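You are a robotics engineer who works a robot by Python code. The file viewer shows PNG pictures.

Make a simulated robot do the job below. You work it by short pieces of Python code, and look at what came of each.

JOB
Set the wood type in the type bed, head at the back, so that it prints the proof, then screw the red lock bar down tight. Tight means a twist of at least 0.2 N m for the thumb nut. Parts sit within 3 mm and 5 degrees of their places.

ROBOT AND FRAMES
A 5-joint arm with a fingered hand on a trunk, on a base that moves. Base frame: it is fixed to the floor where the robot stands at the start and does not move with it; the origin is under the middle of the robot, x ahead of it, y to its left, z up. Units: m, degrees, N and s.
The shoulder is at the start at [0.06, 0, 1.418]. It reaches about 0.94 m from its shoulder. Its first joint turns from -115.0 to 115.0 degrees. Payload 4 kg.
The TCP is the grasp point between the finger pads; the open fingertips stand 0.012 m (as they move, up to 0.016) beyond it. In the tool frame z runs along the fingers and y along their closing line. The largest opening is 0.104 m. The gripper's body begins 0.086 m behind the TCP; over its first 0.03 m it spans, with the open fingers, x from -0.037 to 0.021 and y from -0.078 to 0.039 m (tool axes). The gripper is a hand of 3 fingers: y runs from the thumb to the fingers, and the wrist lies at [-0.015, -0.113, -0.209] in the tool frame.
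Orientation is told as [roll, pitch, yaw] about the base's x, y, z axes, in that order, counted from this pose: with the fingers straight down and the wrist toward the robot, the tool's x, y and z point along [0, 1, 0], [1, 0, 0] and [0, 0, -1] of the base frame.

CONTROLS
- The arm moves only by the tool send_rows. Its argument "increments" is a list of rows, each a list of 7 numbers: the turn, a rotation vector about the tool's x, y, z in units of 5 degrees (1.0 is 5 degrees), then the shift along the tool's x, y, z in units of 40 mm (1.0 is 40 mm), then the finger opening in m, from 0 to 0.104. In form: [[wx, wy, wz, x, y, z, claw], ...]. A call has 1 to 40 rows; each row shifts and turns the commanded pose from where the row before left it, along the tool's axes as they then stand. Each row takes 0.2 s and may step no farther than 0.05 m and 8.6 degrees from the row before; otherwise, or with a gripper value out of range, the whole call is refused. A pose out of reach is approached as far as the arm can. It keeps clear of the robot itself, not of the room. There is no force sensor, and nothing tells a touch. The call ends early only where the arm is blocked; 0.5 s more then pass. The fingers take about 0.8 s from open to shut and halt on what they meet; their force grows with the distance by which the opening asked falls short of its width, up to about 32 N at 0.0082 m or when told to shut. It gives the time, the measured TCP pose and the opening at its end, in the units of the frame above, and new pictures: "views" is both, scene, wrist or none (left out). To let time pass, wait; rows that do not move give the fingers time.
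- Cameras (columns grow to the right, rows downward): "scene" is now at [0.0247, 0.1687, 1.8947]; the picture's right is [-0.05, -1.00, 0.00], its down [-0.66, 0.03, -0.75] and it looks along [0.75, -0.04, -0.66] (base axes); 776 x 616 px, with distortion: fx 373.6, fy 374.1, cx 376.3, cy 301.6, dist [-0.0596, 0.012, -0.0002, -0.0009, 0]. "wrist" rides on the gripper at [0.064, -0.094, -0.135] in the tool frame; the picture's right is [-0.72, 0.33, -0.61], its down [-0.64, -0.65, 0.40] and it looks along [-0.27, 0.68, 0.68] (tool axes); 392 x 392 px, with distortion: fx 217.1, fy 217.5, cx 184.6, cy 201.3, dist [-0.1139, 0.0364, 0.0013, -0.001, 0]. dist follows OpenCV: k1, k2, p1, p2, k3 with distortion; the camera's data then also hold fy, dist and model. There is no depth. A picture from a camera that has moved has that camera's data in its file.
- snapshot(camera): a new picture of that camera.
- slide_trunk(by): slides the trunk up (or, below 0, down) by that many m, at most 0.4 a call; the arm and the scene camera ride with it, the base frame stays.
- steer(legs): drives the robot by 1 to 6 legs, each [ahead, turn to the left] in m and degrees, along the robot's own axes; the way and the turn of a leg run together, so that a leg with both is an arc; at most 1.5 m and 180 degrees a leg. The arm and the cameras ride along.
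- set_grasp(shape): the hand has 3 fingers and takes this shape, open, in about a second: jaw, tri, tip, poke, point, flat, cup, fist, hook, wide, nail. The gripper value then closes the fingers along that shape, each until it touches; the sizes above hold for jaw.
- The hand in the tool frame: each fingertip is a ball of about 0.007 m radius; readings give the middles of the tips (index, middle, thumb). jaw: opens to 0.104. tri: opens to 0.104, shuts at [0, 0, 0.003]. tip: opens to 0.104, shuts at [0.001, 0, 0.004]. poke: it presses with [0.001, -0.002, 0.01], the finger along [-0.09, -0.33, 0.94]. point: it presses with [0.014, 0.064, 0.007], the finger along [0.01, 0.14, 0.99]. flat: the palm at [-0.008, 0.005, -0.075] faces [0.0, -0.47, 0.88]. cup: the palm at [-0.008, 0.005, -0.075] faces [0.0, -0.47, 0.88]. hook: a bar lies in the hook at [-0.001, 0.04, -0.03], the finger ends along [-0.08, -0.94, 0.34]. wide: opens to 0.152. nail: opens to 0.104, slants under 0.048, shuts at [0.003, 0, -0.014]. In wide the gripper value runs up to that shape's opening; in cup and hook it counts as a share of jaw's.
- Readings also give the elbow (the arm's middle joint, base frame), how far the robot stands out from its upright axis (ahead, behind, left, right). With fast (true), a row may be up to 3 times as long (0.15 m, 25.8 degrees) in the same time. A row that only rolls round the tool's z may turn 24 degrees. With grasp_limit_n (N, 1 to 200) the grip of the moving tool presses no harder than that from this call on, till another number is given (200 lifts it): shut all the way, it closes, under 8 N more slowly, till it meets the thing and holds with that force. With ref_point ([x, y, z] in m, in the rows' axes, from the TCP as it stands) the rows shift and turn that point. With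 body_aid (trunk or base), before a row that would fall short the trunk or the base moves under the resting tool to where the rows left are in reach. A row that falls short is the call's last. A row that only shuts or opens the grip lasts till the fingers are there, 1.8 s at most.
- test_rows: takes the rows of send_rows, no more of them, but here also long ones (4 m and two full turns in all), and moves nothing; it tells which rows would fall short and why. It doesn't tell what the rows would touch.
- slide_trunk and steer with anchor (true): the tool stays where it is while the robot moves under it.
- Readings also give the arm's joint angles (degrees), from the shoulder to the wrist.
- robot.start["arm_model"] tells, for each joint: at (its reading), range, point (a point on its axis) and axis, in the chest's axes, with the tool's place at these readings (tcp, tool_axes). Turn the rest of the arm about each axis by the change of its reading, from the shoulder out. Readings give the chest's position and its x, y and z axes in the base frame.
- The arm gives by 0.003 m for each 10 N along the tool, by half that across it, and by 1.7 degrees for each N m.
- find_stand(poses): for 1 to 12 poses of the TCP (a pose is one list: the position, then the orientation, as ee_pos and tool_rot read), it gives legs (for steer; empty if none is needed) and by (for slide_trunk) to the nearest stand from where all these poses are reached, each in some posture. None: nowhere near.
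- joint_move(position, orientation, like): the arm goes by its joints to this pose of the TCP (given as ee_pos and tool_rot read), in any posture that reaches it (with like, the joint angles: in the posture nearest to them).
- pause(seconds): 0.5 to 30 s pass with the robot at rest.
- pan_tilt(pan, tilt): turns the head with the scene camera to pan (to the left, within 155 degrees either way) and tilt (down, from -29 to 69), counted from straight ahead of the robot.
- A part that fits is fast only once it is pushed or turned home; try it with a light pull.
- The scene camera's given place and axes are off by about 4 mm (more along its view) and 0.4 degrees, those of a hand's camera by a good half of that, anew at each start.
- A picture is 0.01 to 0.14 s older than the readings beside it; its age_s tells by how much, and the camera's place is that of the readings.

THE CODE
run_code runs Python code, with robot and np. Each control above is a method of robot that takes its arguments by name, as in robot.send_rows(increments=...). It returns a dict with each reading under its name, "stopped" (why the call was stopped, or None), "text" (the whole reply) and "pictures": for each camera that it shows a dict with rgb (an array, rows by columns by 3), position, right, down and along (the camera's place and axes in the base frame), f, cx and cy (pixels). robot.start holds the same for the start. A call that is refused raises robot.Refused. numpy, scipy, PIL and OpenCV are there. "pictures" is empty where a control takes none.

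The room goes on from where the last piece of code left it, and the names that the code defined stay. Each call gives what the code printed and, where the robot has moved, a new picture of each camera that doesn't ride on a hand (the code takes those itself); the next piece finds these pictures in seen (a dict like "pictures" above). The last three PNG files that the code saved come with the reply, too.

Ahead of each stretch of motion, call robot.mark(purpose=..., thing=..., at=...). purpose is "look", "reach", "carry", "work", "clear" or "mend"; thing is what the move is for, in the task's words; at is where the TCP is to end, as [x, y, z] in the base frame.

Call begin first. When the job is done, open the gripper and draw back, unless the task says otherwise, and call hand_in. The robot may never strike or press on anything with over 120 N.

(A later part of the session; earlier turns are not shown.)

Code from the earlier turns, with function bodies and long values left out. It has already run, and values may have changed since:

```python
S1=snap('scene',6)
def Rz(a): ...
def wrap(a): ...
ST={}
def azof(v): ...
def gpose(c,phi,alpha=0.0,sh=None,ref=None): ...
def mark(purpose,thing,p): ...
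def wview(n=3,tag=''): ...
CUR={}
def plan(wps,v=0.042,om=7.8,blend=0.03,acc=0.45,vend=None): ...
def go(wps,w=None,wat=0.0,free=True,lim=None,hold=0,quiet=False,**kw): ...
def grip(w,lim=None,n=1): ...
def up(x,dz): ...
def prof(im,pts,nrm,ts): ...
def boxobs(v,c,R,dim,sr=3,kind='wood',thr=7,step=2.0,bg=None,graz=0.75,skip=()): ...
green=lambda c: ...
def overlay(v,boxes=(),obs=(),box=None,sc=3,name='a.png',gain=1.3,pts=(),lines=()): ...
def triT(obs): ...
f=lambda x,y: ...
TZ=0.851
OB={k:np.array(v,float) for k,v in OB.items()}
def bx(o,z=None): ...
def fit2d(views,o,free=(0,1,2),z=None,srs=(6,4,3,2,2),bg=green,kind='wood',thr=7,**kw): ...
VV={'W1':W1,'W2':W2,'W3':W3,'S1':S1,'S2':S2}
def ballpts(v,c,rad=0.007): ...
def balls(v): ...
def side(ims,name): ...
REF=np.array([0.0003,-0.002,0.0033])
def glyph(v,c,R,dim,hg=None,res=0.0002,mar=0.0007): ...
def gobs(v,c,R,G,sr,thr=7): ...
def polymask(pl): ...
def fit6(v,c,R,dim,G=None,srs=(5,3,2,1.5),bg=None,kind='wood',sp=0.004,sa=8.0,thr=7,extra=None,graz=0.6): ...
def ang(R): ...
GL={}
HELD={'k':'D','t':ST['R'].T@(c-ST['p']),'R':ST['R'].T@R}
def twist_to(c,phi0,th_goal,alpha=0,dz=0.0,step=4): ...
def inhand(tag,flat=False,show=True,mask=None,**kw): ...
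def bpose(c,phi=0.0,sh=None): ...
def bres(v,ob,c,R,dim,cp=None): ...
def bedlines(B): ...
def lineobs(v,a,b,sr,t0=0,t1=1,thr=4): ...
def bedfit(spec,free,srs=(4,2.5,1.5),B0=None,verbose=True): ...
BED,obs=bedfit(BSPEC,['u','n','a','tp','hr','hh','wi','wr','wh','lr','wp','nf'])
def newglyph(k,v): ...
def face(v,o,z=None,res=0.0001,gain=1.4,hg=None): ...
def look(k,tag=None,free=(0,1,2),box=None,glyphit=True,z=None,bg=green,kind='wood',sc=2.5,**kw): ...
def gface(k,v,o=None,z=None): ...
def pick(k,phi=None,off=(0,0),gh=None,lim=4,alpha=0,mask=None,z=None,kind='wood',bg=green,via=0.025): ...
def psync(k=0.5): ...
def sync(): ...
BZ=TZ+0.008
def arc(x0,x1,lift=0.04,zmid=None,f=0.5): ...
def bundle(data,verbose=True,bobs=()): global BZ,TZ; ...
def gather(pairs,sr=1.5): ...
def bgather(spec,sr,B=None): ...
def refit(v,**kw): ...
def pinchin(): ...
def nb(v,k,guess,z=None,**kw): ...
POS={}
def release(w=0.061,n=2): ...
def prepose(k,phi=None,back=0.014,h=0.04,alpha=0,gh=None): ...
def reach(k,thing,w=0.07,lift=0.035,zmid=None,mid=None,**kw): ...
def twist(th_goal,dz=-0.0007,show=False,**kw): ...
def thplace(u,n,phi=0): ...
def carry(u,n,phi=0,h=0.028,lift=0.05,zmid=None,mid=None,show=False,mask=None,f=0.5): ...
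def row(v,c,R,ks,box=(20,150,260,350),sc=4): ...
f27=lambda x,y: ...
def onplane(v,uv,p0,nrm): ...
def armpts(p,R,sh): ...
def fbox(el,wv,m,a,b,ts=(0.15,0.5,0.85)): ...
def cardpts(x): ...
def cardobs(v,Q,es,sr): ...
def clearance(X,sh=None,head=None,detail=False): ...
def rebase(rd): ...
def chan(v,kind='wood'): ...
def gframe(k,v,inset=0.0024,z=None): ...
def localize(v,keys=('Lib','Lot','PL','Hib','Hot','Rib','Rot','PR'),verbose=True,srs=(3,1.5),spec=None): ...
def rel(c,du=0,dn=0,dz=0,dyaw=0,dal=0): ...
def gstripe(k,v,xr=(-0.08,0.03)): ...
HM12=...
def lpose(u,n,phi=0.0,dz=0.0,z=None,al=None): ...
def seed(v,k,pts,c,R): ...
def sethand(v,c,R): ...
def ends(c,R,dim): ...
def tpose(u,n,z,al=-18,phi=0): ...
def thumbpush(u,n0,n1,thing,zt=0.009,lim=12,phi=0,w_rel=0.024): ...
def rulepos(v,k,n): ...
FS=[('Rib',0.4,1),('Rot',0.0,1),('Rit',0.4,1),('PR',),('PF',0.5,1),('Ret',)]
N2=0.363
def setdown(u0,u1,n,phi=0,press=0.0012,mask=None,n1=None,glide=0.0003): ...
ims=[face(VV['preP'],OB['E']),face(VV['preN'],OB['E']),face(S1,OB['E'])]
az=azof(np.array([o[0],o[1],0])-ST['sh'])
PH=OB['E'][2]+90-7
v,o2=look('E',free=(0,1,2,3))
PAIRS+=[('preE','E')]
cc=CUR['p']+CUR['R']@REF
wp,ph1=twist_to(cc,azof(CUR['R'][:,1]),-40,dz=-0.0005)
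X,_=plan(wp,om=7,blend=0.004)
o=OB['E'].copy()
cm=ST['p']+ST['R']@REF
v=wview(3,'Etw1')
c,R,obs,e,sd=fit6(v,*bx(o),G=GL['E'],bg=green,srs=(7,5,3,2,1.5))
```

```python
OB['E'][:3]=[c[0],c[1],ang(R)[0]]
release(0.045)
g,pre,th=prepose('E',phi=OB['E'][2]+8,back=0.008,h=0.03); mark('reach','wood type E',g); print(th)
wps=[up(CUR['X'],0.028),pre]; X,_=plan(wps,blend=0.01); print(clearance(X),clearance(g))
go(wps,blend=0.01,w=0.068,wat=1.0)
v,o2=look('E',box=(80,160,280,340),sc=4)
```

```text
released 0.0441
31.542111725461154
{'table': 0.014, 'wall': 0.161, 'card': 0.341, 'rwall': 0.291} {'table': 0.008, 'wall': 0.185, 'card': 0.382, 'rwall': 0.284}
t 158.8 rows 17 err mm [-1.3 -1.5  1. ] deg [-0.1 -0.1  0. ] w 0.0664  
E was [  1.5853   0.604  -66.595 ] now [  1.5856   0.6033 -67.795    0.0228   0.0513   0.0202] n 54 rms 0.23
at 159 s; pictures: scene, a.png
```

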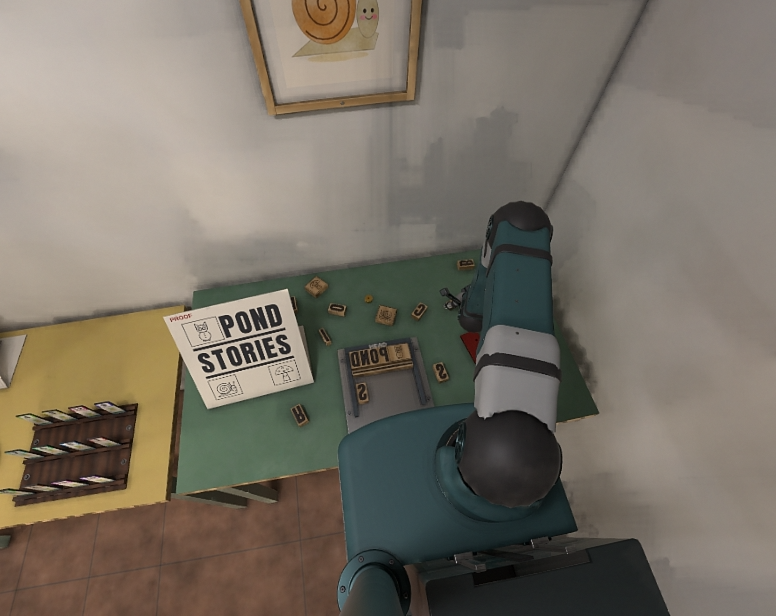

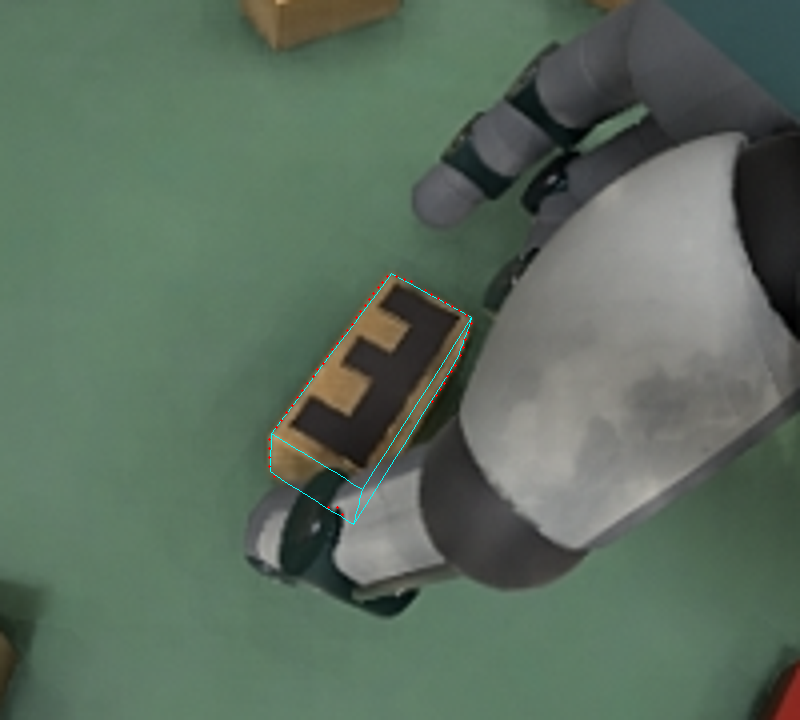

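```python
OB['E']=o2; gface('E',v)
v,c,R=pick('E',phi=o2[2]+8,gh=0.0148,via=0.018)
sk=wrap(azof(ST['R'][:,1])-ang(R)[0]); tp_=thplace(1.274,N2,sk); print(sk,tp_)
mark('carry','wood type E',[1.27,N2,0.878])
v,c,R=twist(tp_-6,dz=-0.0008)
v,c,R=carry(1.281,N2,h=0.027)
LS3=[('Lot',0.3,1),('Lib',0.8,1),('PL',),('Hot',0,0.5),('Rib',0.75,1),('Rot',0.75,1),('PR',0.7,1)]
localize(v,spec=LS3); c,R=refit(v,kind='chr')
row(v,c,R,['S2'],box=(20,120,280,380))
```

```text
theta 33.0
t 159.9 rows 4 err mm [ 1.1 -0.2  0.3] deg [-0.1  0.  -0.1] w 0.0664  
grip t 161.2 w 0.048 tips [0.0002, 0.031, 0.0037] [0.0006, -0.0329, 0.003] dp [ 1.3 -0.3  0.7]
E at [1.5868 0.6028 0.8541] yaw,tilts [-66.2  -1.2  -0.6] rms 0.23 n [110, 130] sd [0.1 0.3 0.5 0.4 0.3 0.2] pinch in block [ 0.  -0.1 13.8]
6.3597966034921 9.481043619091206
twist to -26.5 {'table': 0.008, 'wall': 0.159, 'card': 0.362, 'rwall': 0.284}
t 163.7 rows 10 err mm [ 0.2 -1.   1.4] deg [ 0.3 -0.  -0.3] w 0.0485  
E at [1.5854 0.6025 0.8552] yaw,tilts [-32.6  -0.8  -4.8] rms 0.32 n [113, 121] sd [0.1 0.3 0.4 0.3 0.3 0.2] pinch in block [ 1.5 -0.  12.5]
{'table': 0.047, 'wall': 0.16, 'card': 0.155, 'rwall': 0.307}
t 166.9 rows 13 err mm [-0.2  1.2  2.4] deg [ 0.   0.1 -0.3] w 0.0473  
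E at [1.282  0.364  0.8906] yaw,tilts [-0.5  0.4 -4.9] rms 0.38 n [135, 129] sd [0.1 0.3 0.4 0.4 0.2 0.2] pinch in block [ 1.4  0.2 12.3]
view shift mm [ 0.7  0.9 -0.3] deg [ 0.06 -0.02 -0.01] [('Lot', 57, -0.14), ('PL', 50, 0.26), ('Hot', 17, 0.2), ('Rib', 25, -0.04), ('Rot', 21, -0.0)]
refit [1.2827 0.365  0.8905] [-0.6  0.5 -5. ] pinch [ 0.7 -0.8 12.5]
  S2 [1.251  0.3625 0.8607] [ 0.2  0.9 -0.1] rms 0.35 [185, 150]
at 167 s; pictures: scene, a.png
```

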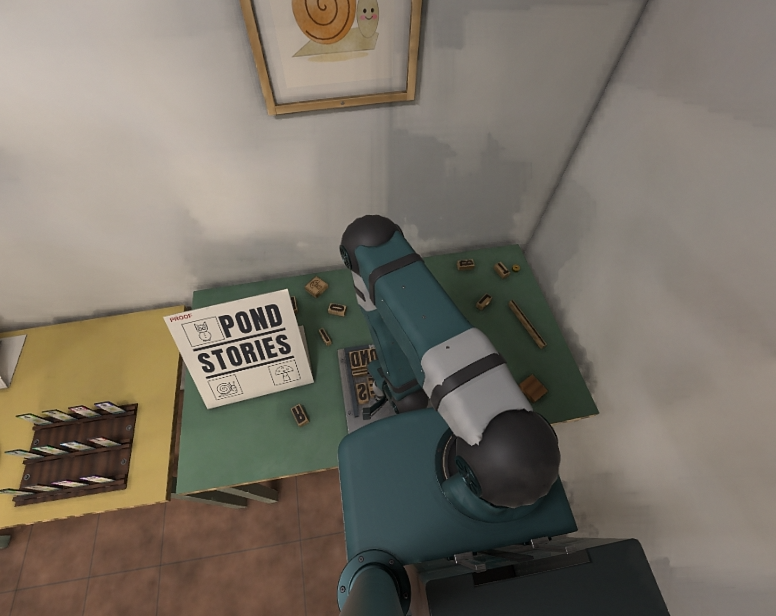

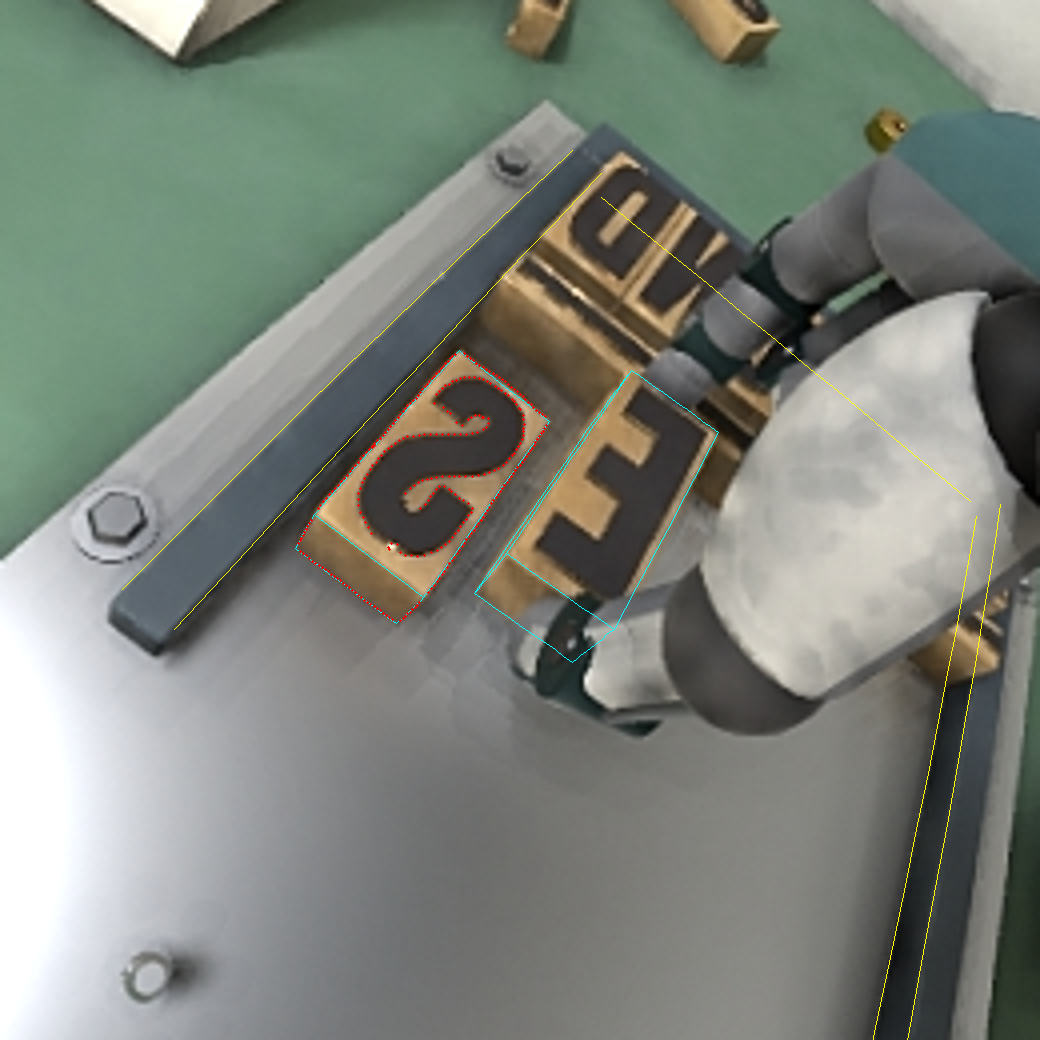

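```python
v,c,R=setdown(1.281,1.2700,N2,press=0.0018)
localize(v,spec=LS3,verbose=False); POS['S2'][0]=1.2465
row(v,c,R,['S2'],box=(20,120,280,380),sc=3); POS['E']=np.r_[c[:2],0]
```

```text
t 168.7 rows 7 err mm [-1.1 -1.6 -2.5] deg [ 0.1 -0.1  0.1] w 0.0473  
E at [1.2695 0.3606 0.8614] yaw,tilts [ 1.6 -0.3 -0.5] rms 0.42 n [87, 127] sd [0.1 0.3 0.4 0.3 0.3 0.2] pinch in block [ 0.1 -0.   9.3]
  S2 [1.2466 0.363  0.8601] [ 2.2  1.2 -0.1] rms 0.45 [134, 147]
at 169 s; pictures: scene, a.png
```

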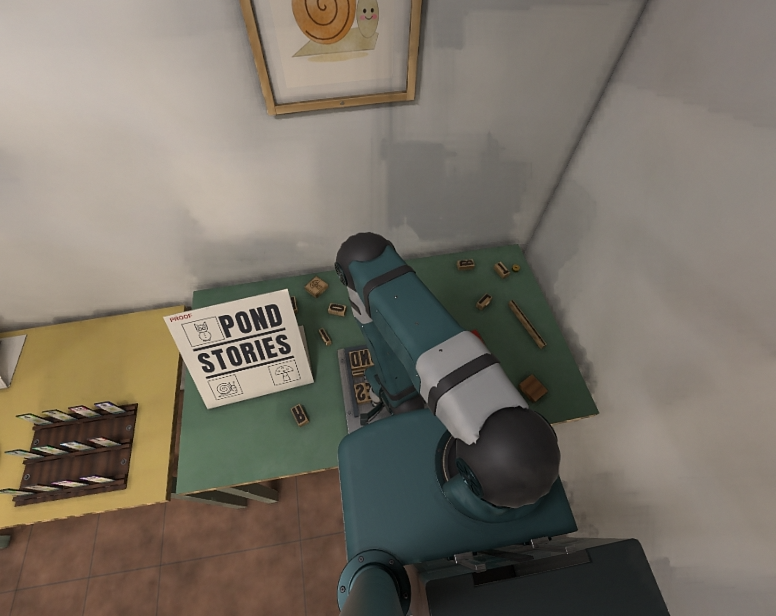

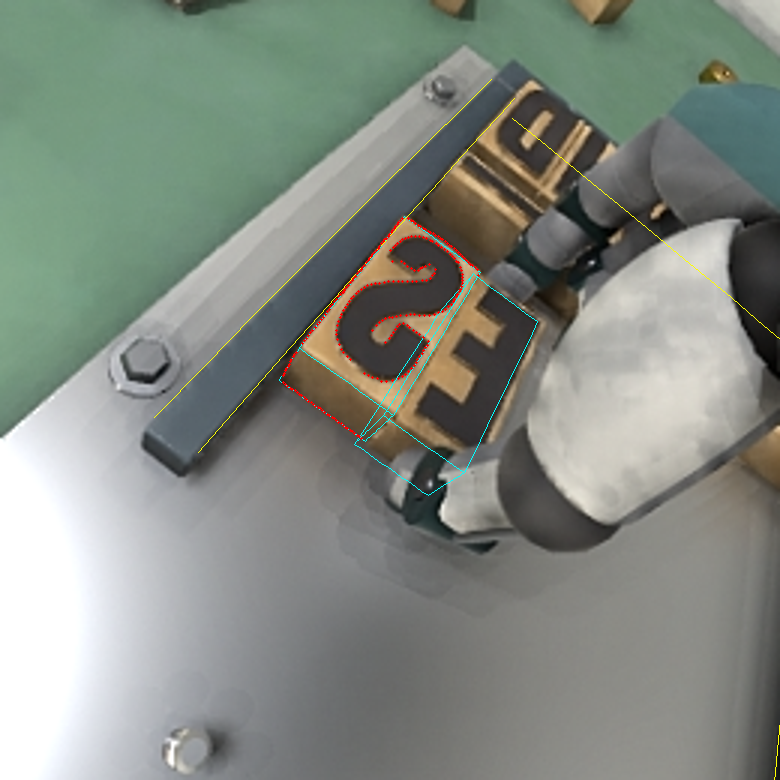

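```python
mark('clear','wood type E',up(CUR['X'],0.035)); release()
reach('I','wood type I',w=0.066)
v,o2=look('I',free=(0,1,2,3),box=(40,100,280,340),sc=4)
```

```text
released 0.0628
theta 1.9 {'table': 0.053, 'wall': 0.214, 'card': 0.051, 'rwall': 0.586} {'table': 0.013, 'wall': 0.201, 'card': 0.049, 'rwall': 0.671}
t 172.1 rows 8 err mm [-0.6  1.7 -2.3] deg [ 0.1 -0.2  0.2] w 0.0668  
I was [ 1.1679  0.558  21.1736] now [ 1.1674  0.5572 21.1662  0.0135  0.0513  0.0202] n 69 rms 0.12
at 172 s; pictures: scene, a.png
```

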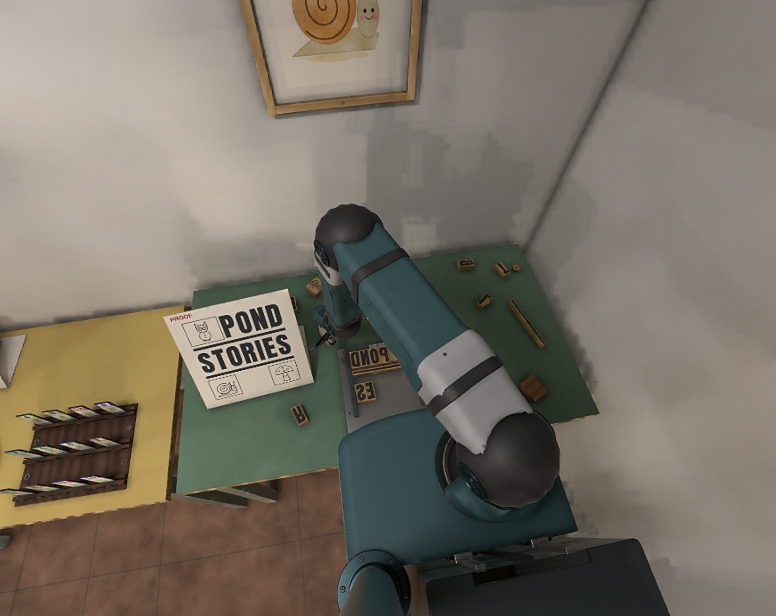

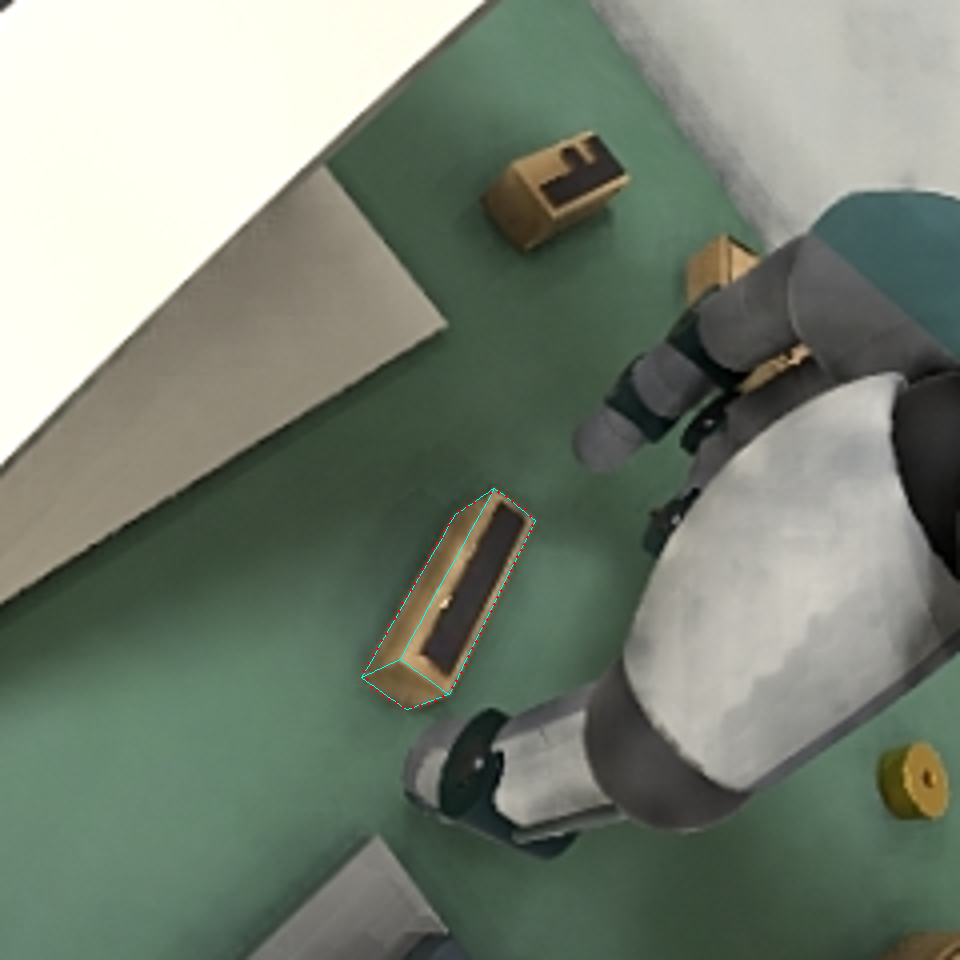

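```python
VV['preI']=v; PAIRS+=[('preI','I')]
OB['I']=o2; gface('I',v)
o=OB['I']; g,th=gpose((o[0],o[1],TZ+0.0145),o[2])
go([up(g,0.022),g],v=[0.03,0.012],blend=0.01,free=False)
v=wview(3,'atI'); o3,obs,e=fit2d([v],OB['I'],srs=(3,2,2)); c0=np.r_[o3[:2],TZ]
off=Rz(o3[2]).T@(ST['p']+ST['R']@REF-c0); print('pinch in block',(off*1e3).round(1),'yaw diff',azof(ST['R'][:,1])-o3[2])
if abs(off[0])>0.0015:
    go([CUR['X']+np.r_[Rz(o3[2])@[-off[0],0,0],0,0]],v=0.004,free=False)
def close(k,o,lim=4,z=None,**kw):
    grip(0.0,lim=lim)
    c0,R0,dim=bx(o,z); tp=ST['tips']; mid=(tp[0]+tp[2])/2
    HELD.update(k=k,t=ST['R'].T@(c0-ST['p']),R=ST['R'].T@R0)
    cm=c0+np.array([0,0,0.013]); HELD['t']=HELD['t']+np.array([0,1,0])*(mid[1]-(ST['R'].T@(cm-ST['p']))[1])
    kw.setdefault('bg',green); return inhand(k+'held',**kw)
v,c,R=close('I',o3)
```

```text
t 173.5 rows 5 err mm [ 1.6 -2.2 -1.7] deg [-0.1  0.  -0. ] w 0.0668  
pinch in block [ 0.7 -0.9 12.8] yaw diff -0.13349298241044139
grip t 175.0 w 0.0469 tips [0.0004, 0.0298, 0.0037] [-0.0007, -0.0311, 0.0028] dp [ 1.6 -2.2 -1.6]
I at [1.1684 0.5537 0.8539] yaw,tilts [20.5 -1.2 -0.3] rms 0.13 n [114, 95] sd [0.3 0.5 0.7 0.6 0.3 0.2] pinch in block [ 1.   0.7 11.4]
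at 175 s; pictures: scene, a.png
```

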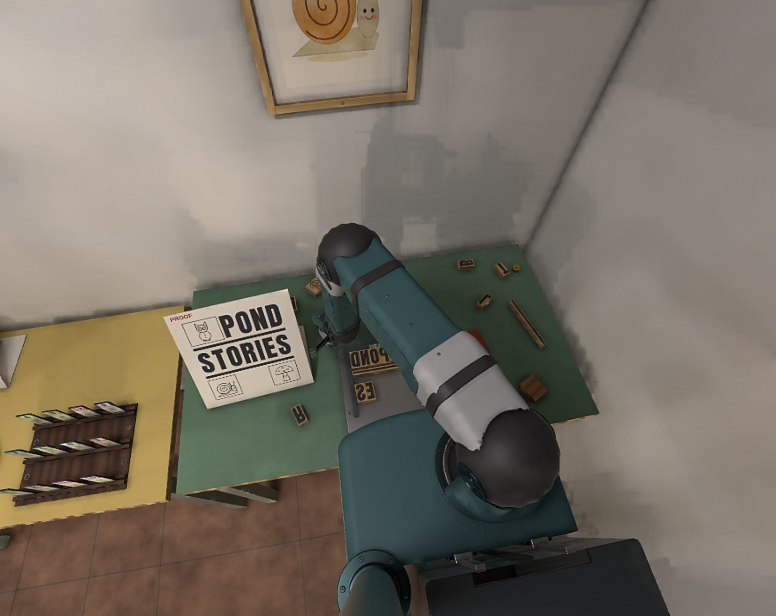

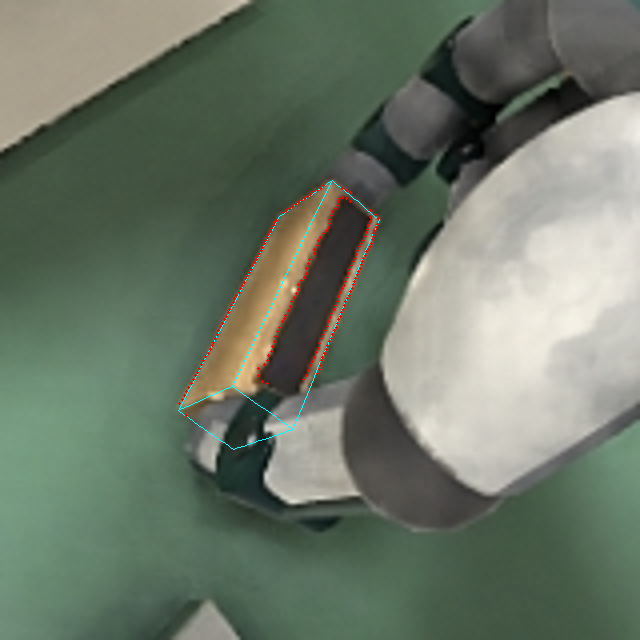

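```python
tp_=thplace(1.289,N2); print(tp_)
mark('carry','wood type I',[1.288,N2,0.876])
v,c,R=twist(tp_+5,dz=-0.0008,srs=(7,5,3,2,1.5))
v,c,R=carry(1.296,N2,h=0.027)
localize(v,spec=LS3,verbose=False); c,R=refit(v,kind='chr')
row(v,c,R,['S2','E'],box=(20,120,280,380))
```

```text
12.085365355287829
twist to 0.9 {'table': 0.01, 'wall': 0.198, 'card': 0.044, 'rwall': 0.654}
t 176.8 rows 7 err mm [ 0.6 -2.1 -0.2] deg [ 0.  -0.1  0.1] w 0.0454  
I at [1.1643 0.5543 0.8544] yaw,tilts [ 2.1 -0.4 13.4] rms 0.16 n [115, 96] sd [0.1 0.6 0.8 0.7 0.3 0.2] pinch in block [ 1.   0.6 12. ]
{'table': 0.046, 'wall': 0.2, 'card': 0.062, 'rwall': 0.546}
t 179.1 rows 9 err mm [ 0.4  0.2 -1.6] deg [ 0.1  0.  -0.1] w 0.0467  
I at [1.2945 0.3629 0.8881] yaw,tilts [-1.6 -0.5  8.1] rms 0.19 n [131, 99] sd [0.3 0.5 0.6 0.6 0.3 0.2] pinch in block [ 1.3  0.8 10.7]
refit [1.2946 0.3634 0.8886] [-1.6 -0.5  8.1] pinch [ 1.3  0.3 10.2]
  S2 [1.2466 0.3634 0.8604] [ 2.   1.2 -0.1] rms 0.48 [127, 153]
  E [1.2722 0.363  0.8621] [ 2.3  0.1 -0.4] rms 0.41 [115, 138]
at 179 s; pictures: scene, a.png
```

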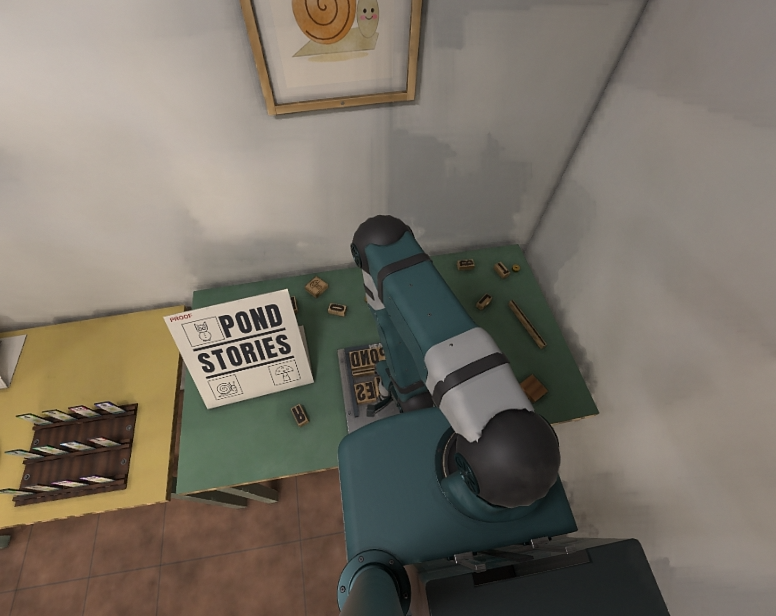

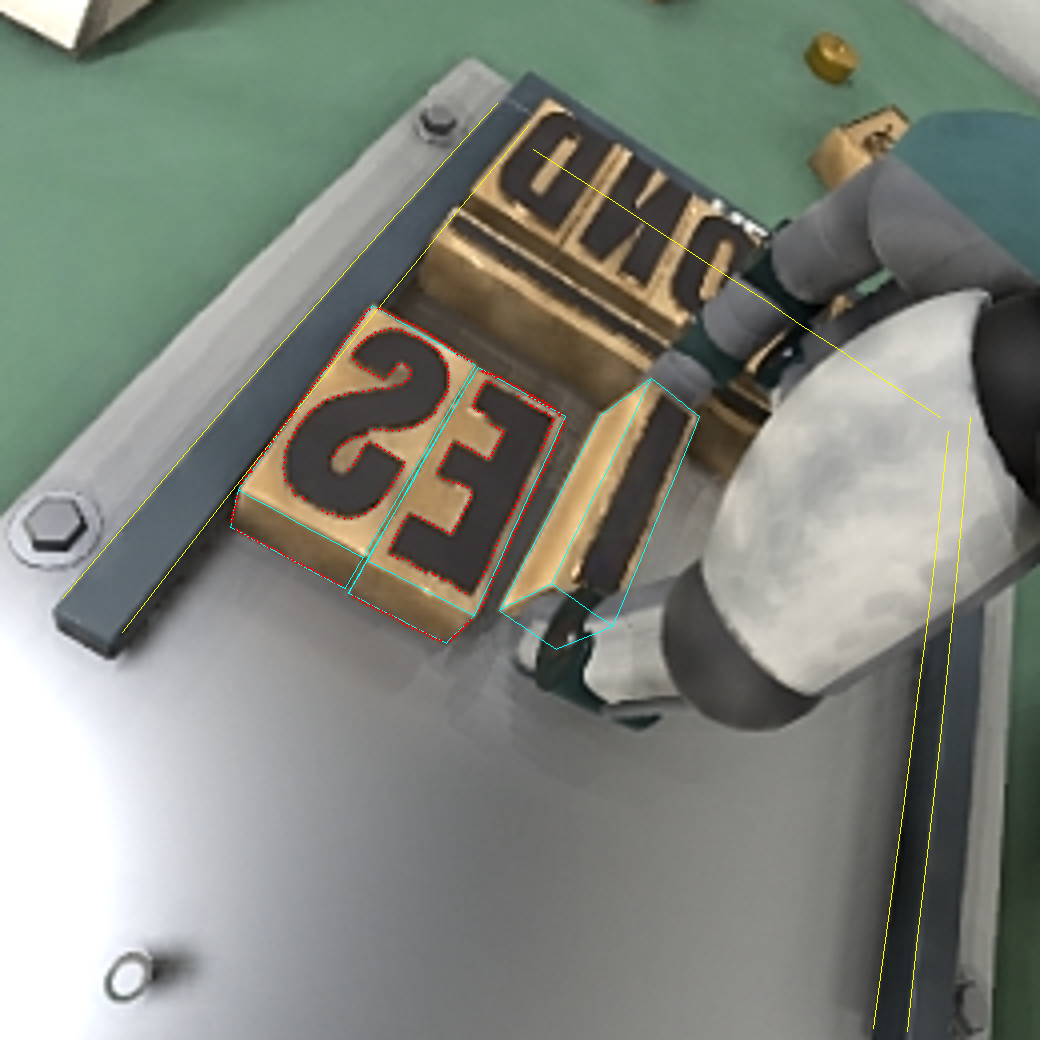

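```python
v,c,R=setdown(1.2965,1.2878,N2,press=0.0005,glide=0.0)
localize(v,spec=LS3,verbose=False)
row(v,c,R,['S2','E'],box=(20,120,280,380),sc=3.5); POS['I']=np.r_[c[:2],0]
```

```text
t 180.8 rows 7 err mm [ 0.7 -1.2  1.8] deg [-0.  -0.2 -0.1] w 0.046  
I at [1.2921 0.3634 0.8603] yaw,tilts [ 1.3  2.5 -3.6] rms 0.27 n [110, 98] sd [0.2 0.7 0.9 0.8 0.3 0.2] pinch in block [-1.5 -0.7 13. ]
  S2 [1.2456 0.3635 0.8602] [ 0.2  1.3 -0. ] rms 0.45 [134, 152]
  E [1.2708 0.363  0.8615] [ 0.4 -0.  -0.1] rms 0.31 [54, 137]
at 181 s; pictures: scene, a.png
```

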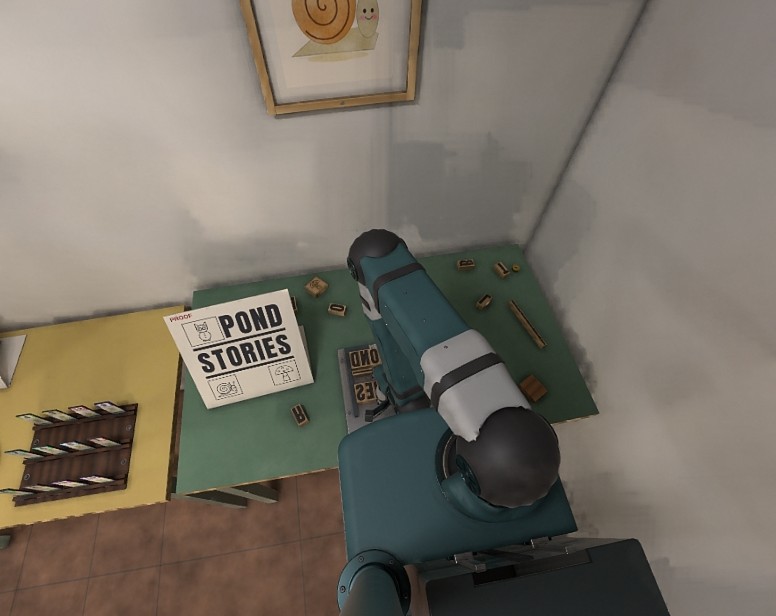

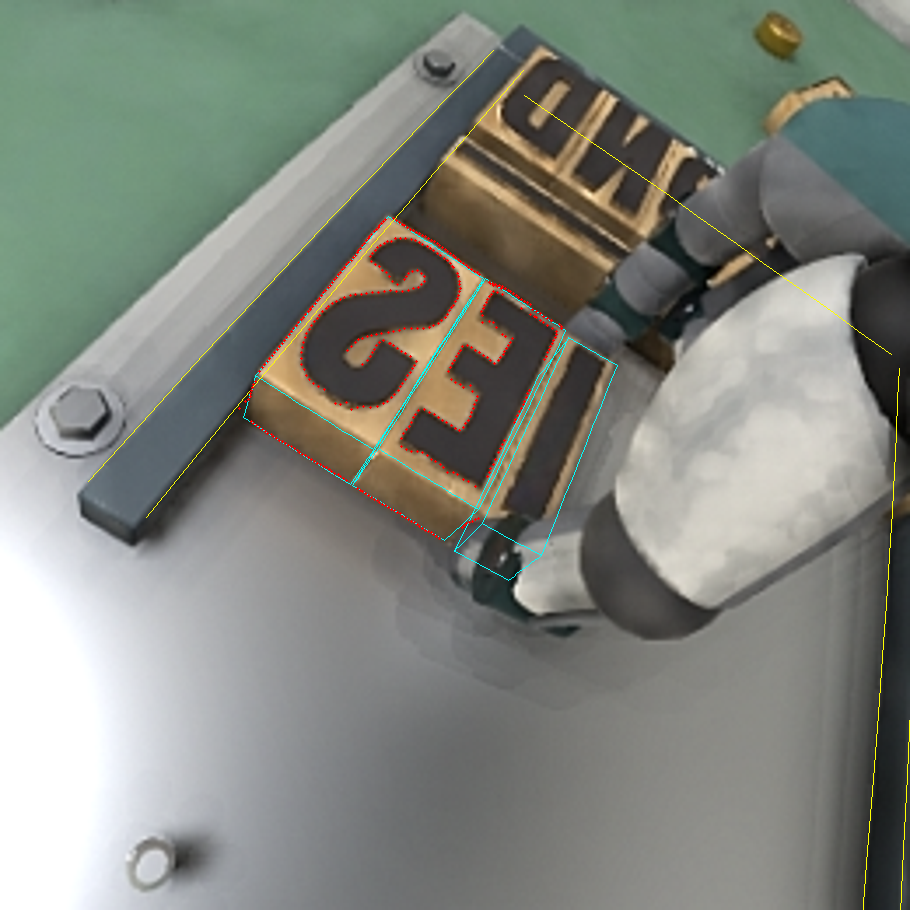

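```python
POS['I']=np.array([1.2895,N2,0]); OB['E'][3]=0.0234
OB['R'][2]=wrap(OB['R'][2]+180) if abs(OB['R'][2])<90 else OB['R'][2]
mark('clear','wood type I',up(CUR['X'],0.035)); release(0.063)
print(thplace(1.311,N2,180))
reach('R','wood type R',w=0.068,phi=OB['R'][2]+180)
v,o2=look('R',free=(0,1,2,3),box=(60,140,280,340),sc=4)
```

```text
released 0.0624
18.758821569428864
theta 22.2 {'table': 0.05, 'wall': 0.4, 'card': 0.064, 'rwall': 0.571} {'table': 0.01, 'wall': 0.42, 'card': 0.035, 'rwall': 0.7}
t 184.6 rows 9 err mm [ 0.5 -0.1  1.4] deg [-0.  0. -0.] w 0.0669  
R was [   1.0733    0.3349 -159.6458] now [   1.0743    0.3337 -158.6846    0.027     0.0513    0.0202] n 64 rms 0.12
at 185 s; pictures: scene, a.png
```

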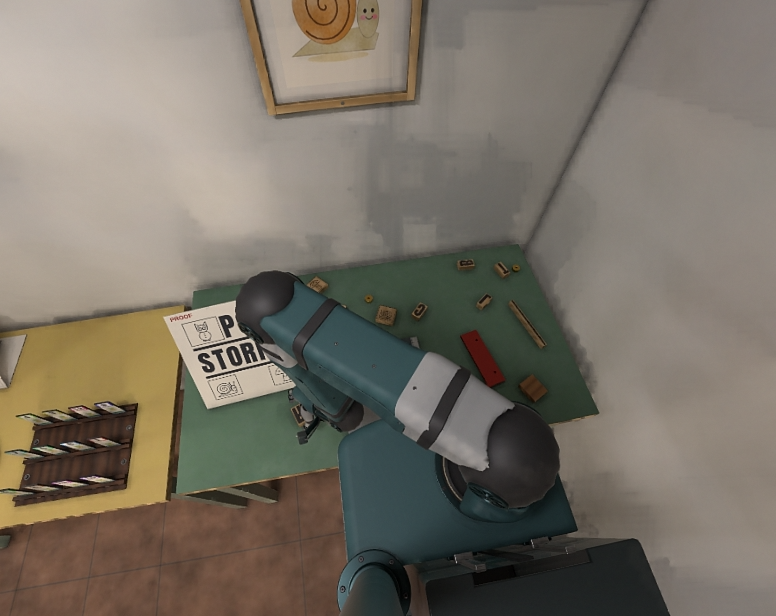

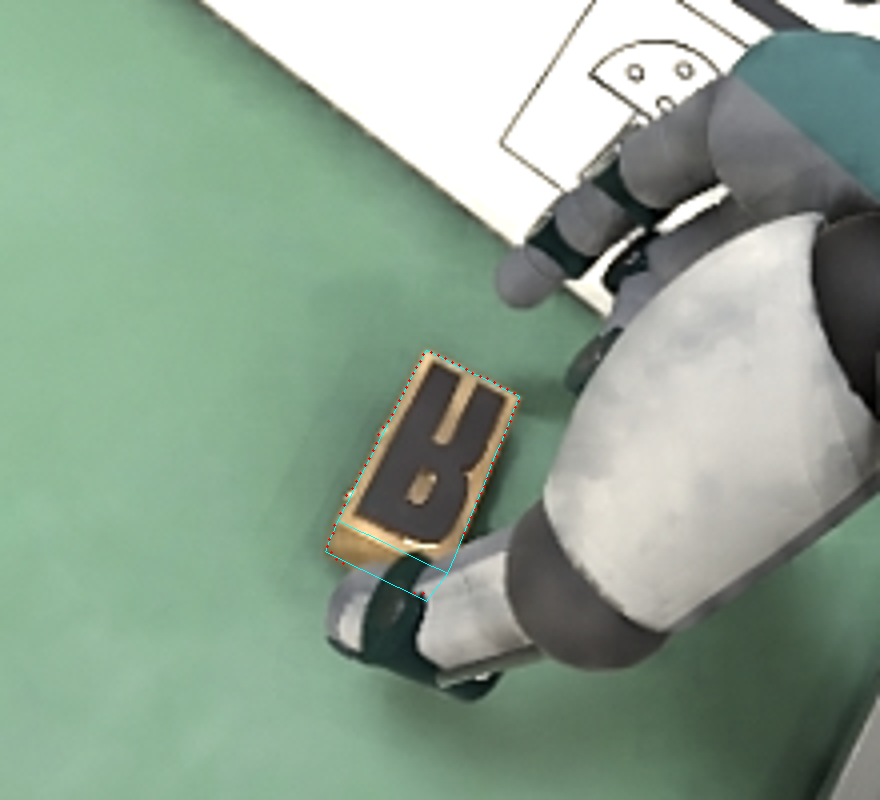

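```python
VV['preR']=v; PAIRS+=[('preR','R')]
OB['R']=o2; gface('R',v)
v,c,R=pick('R',phi=o2[2]+180+2,gh=0.0142)
mark('carry','wood type R',[1.311,N2,0.876])
v,c,R=carry(1.319,N2,h=0.028,mid=[1.24,0.33,0.965],f=0.4)
localize(v,spec=FS); c,R=refit(v,kind='chr')
overlay(v,[(c,R,OB['R'][3:])]+[bx(np.r_[POS[k],OB[k][3:]],BZ) for k in('S2','E','I')],lines=[bedlines(BED)[k] for k in('Lit','Lot','Rib','Rit','PF')],box=(20,120,300,392),sc=3.6,gain=1.5)
```

```text
theta 19.5
t 185.9 rows 5 err mm [-0.8 -0.8 -1. ] deg [-0.2 -0.2  0. ] w 0.0669  
grip t 187.4 w 0.0479 tips [0.0001, 0.0305, 0.004] [0.0, -0.0327, 0.0023] dp [-1.  -0.4 -0.7]
R at [1.0743 0.3344 0.8523] yaw,tilts [-159.     0.5   -0.3] rms 0.31 n [95, 182] sd [0.1 0.3 0.4 0.4 0.5 0.1] pinch in block [ 1.4  0.8 13.6]
{'table': 0.044, 'wall': 0.307, 'card': 0.054, 'rwall': 0.578}
t 193.3 rows 27 err mm [-0.2 -1.9  1.5] deg [-0.1 -0.3 -0.2] w 0.0474  
R at [1.318  0.3612 0.8911] yaw,tilts [0.2 0.8 4.7] rms 0.28 n [75, 100] sd [0.1 0.4 0.5 0.7 0.6 0.2] pinch in block [ 1.2  0.9 13.2]
view shift mm [-0.7  1.1 -0.8] deg [0.05 0.04 0.05] [('Rib', 52, 0.02), ('Rot', 42, -0.1), ('Rit', 54, -0.01), ('PR', 39, 0.03), ('PF', 39, 0.14), ('Ret', 5, 0.32)]
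refit [1.3172 0.3626 0.8902] [0.2 1.2 4.7] pinch [ 1.8 -0.4 14.1]
at 193 s; pictures: scene, a.png
```

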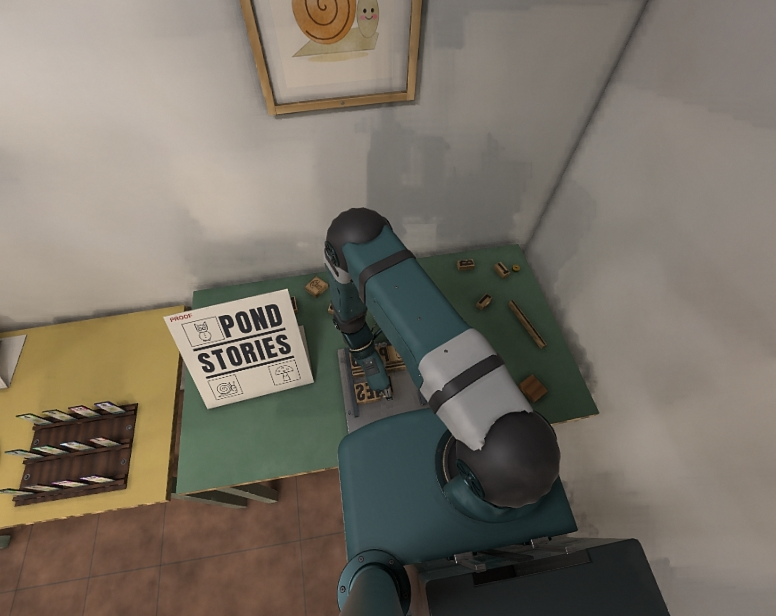

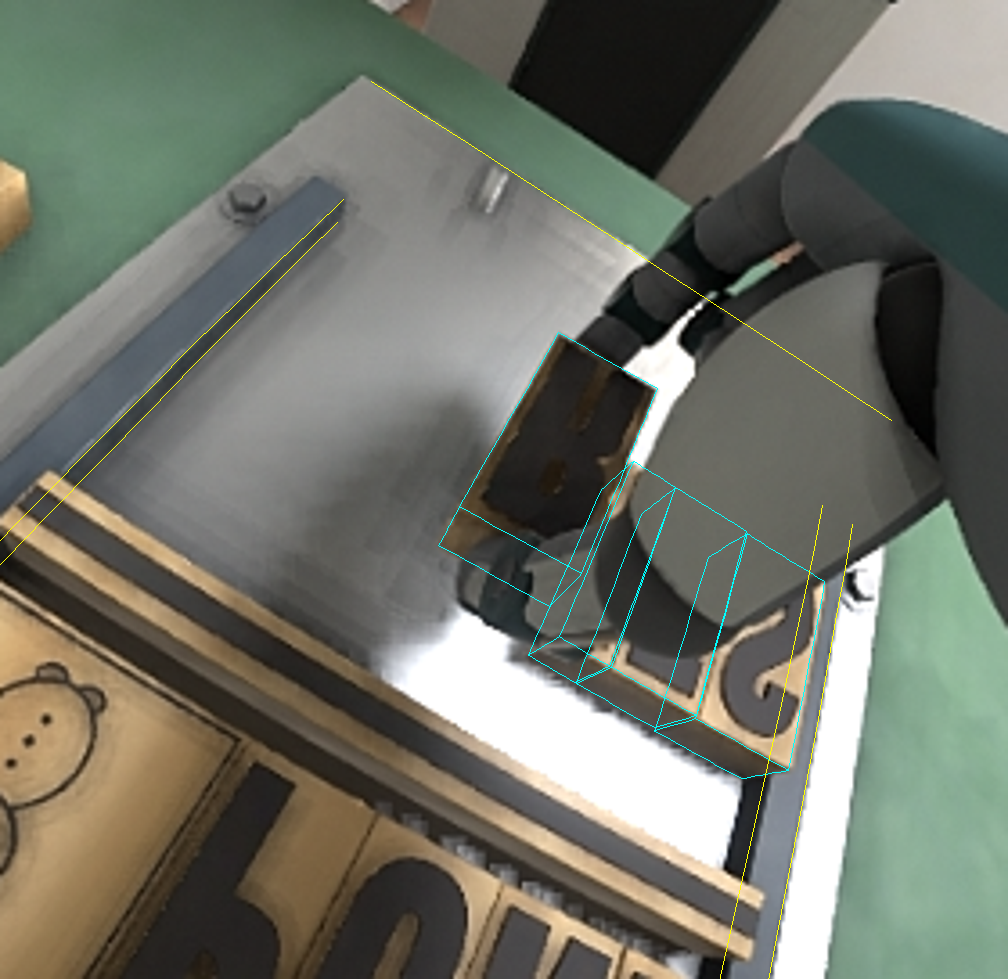

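```python
v,c,R=setdown(1.3185,1.3092,N2,press=0.001,glide=0.0)
localize(v,spec=FS); c,R=refit(v,kind='chr'); POS['R']=np.r_[c[:2],0]
overlay(v,[(c,R,OB['R'][3:])]+[bx(np.r_[POS[k],OB[k][3:]],BZ) for k in('S2','E','I')],lines=[bedlines(BED)[k] for k in('Lit','Lot','Rib','Rit','PF')],box=(100,180,280,360),sc=4.5,gain=1.7)
```

```text
t 195.1 rows 7 err mm [ 0.7 -0.3 -0.8] deg [-0.  -0.   0.1] w 0.0475  
R at [1.3115 0.3609 0.8617] yaw,tilts [ 0.  -0.8  0.6] rms 0.26 n [72, 152] sd [0.  0.5 0.6 0.6 0.2 0.1] pinch in block [ 0.1  1.2 12.7]
view shift mm [-0.7 -0.3  0.4] deg [-0.02  0.   -0.03] [('Rib', 53, -0.1), ('Rot', 37, 0.09), ('Rit', 54, -0.05), ('PR', 36, 0.13), ('PF', 51, -0.04), ('Ret', 5, 0.07)]
refit [1.3107 0.3606 0.8621] [-0.  -0.9  0.7] pinch [ 0.8  1.5 12.3]
at 195 s; pictures: scene, a.png
```

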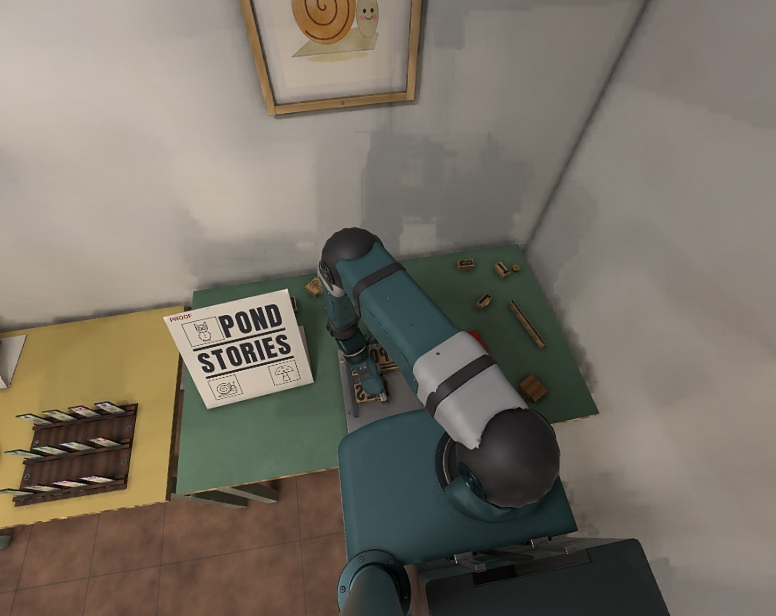

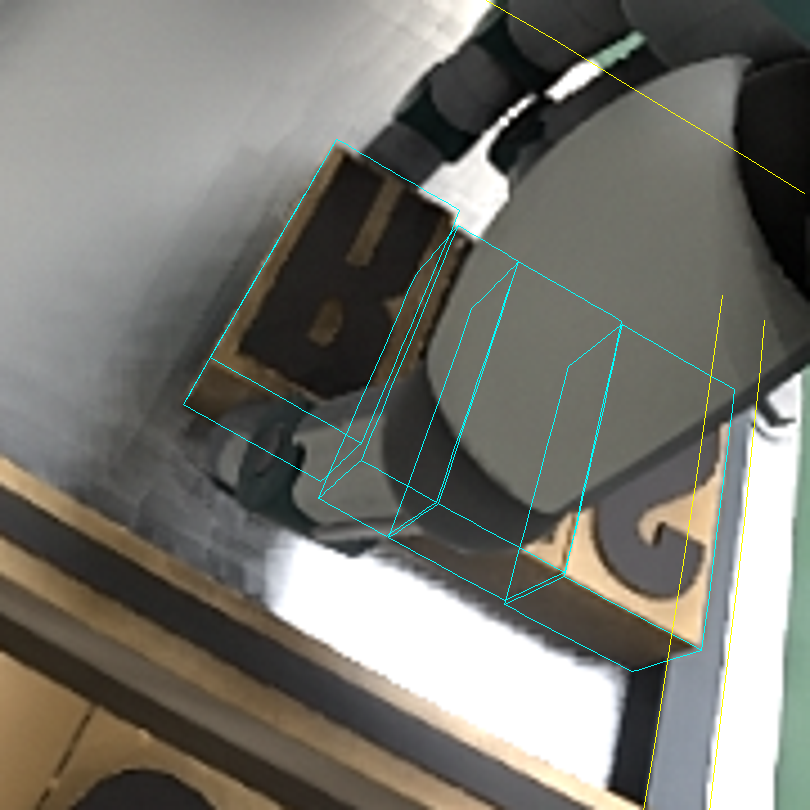

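```python
mark('clear','wood type R',up(CUR['X'],0.035)); release(0.063)
PH=OB['S1'][2]-180-9
reach('S1','wood type S',w=0.068,phi=PH,zmid=0.965)
v,o2=look('S1',box=(0,100,280,392),sc=3.5)
print(gpose((1.389,N2,BZ+0.013),171))
```

```text
released 0.0654
theta -10.4 {'table': 0.052, 'wall': 0.312, 'card': 0.121, 'rwall': 0.439} {'table': 0.012, 'wall': 0.371, 'card': 0.306, 'rwall': 0.438}
t 202.4 rows 28 err mm [-0.8  0.2 -0.5] deg [-0.2  0.2  0.1] w 0.0693  
S1 was [  1.4804   0.3847 186.4098] now [  1.4794   0.3845 186.5592   0.0265   0.0513   0.0202] n 70 rms 0.21
(array([   1.3877,    0.3612,    0.8772,   75.8005, -159.6038]), 12.61252763615749)
at 202 s; pictures: scene, a.png
```

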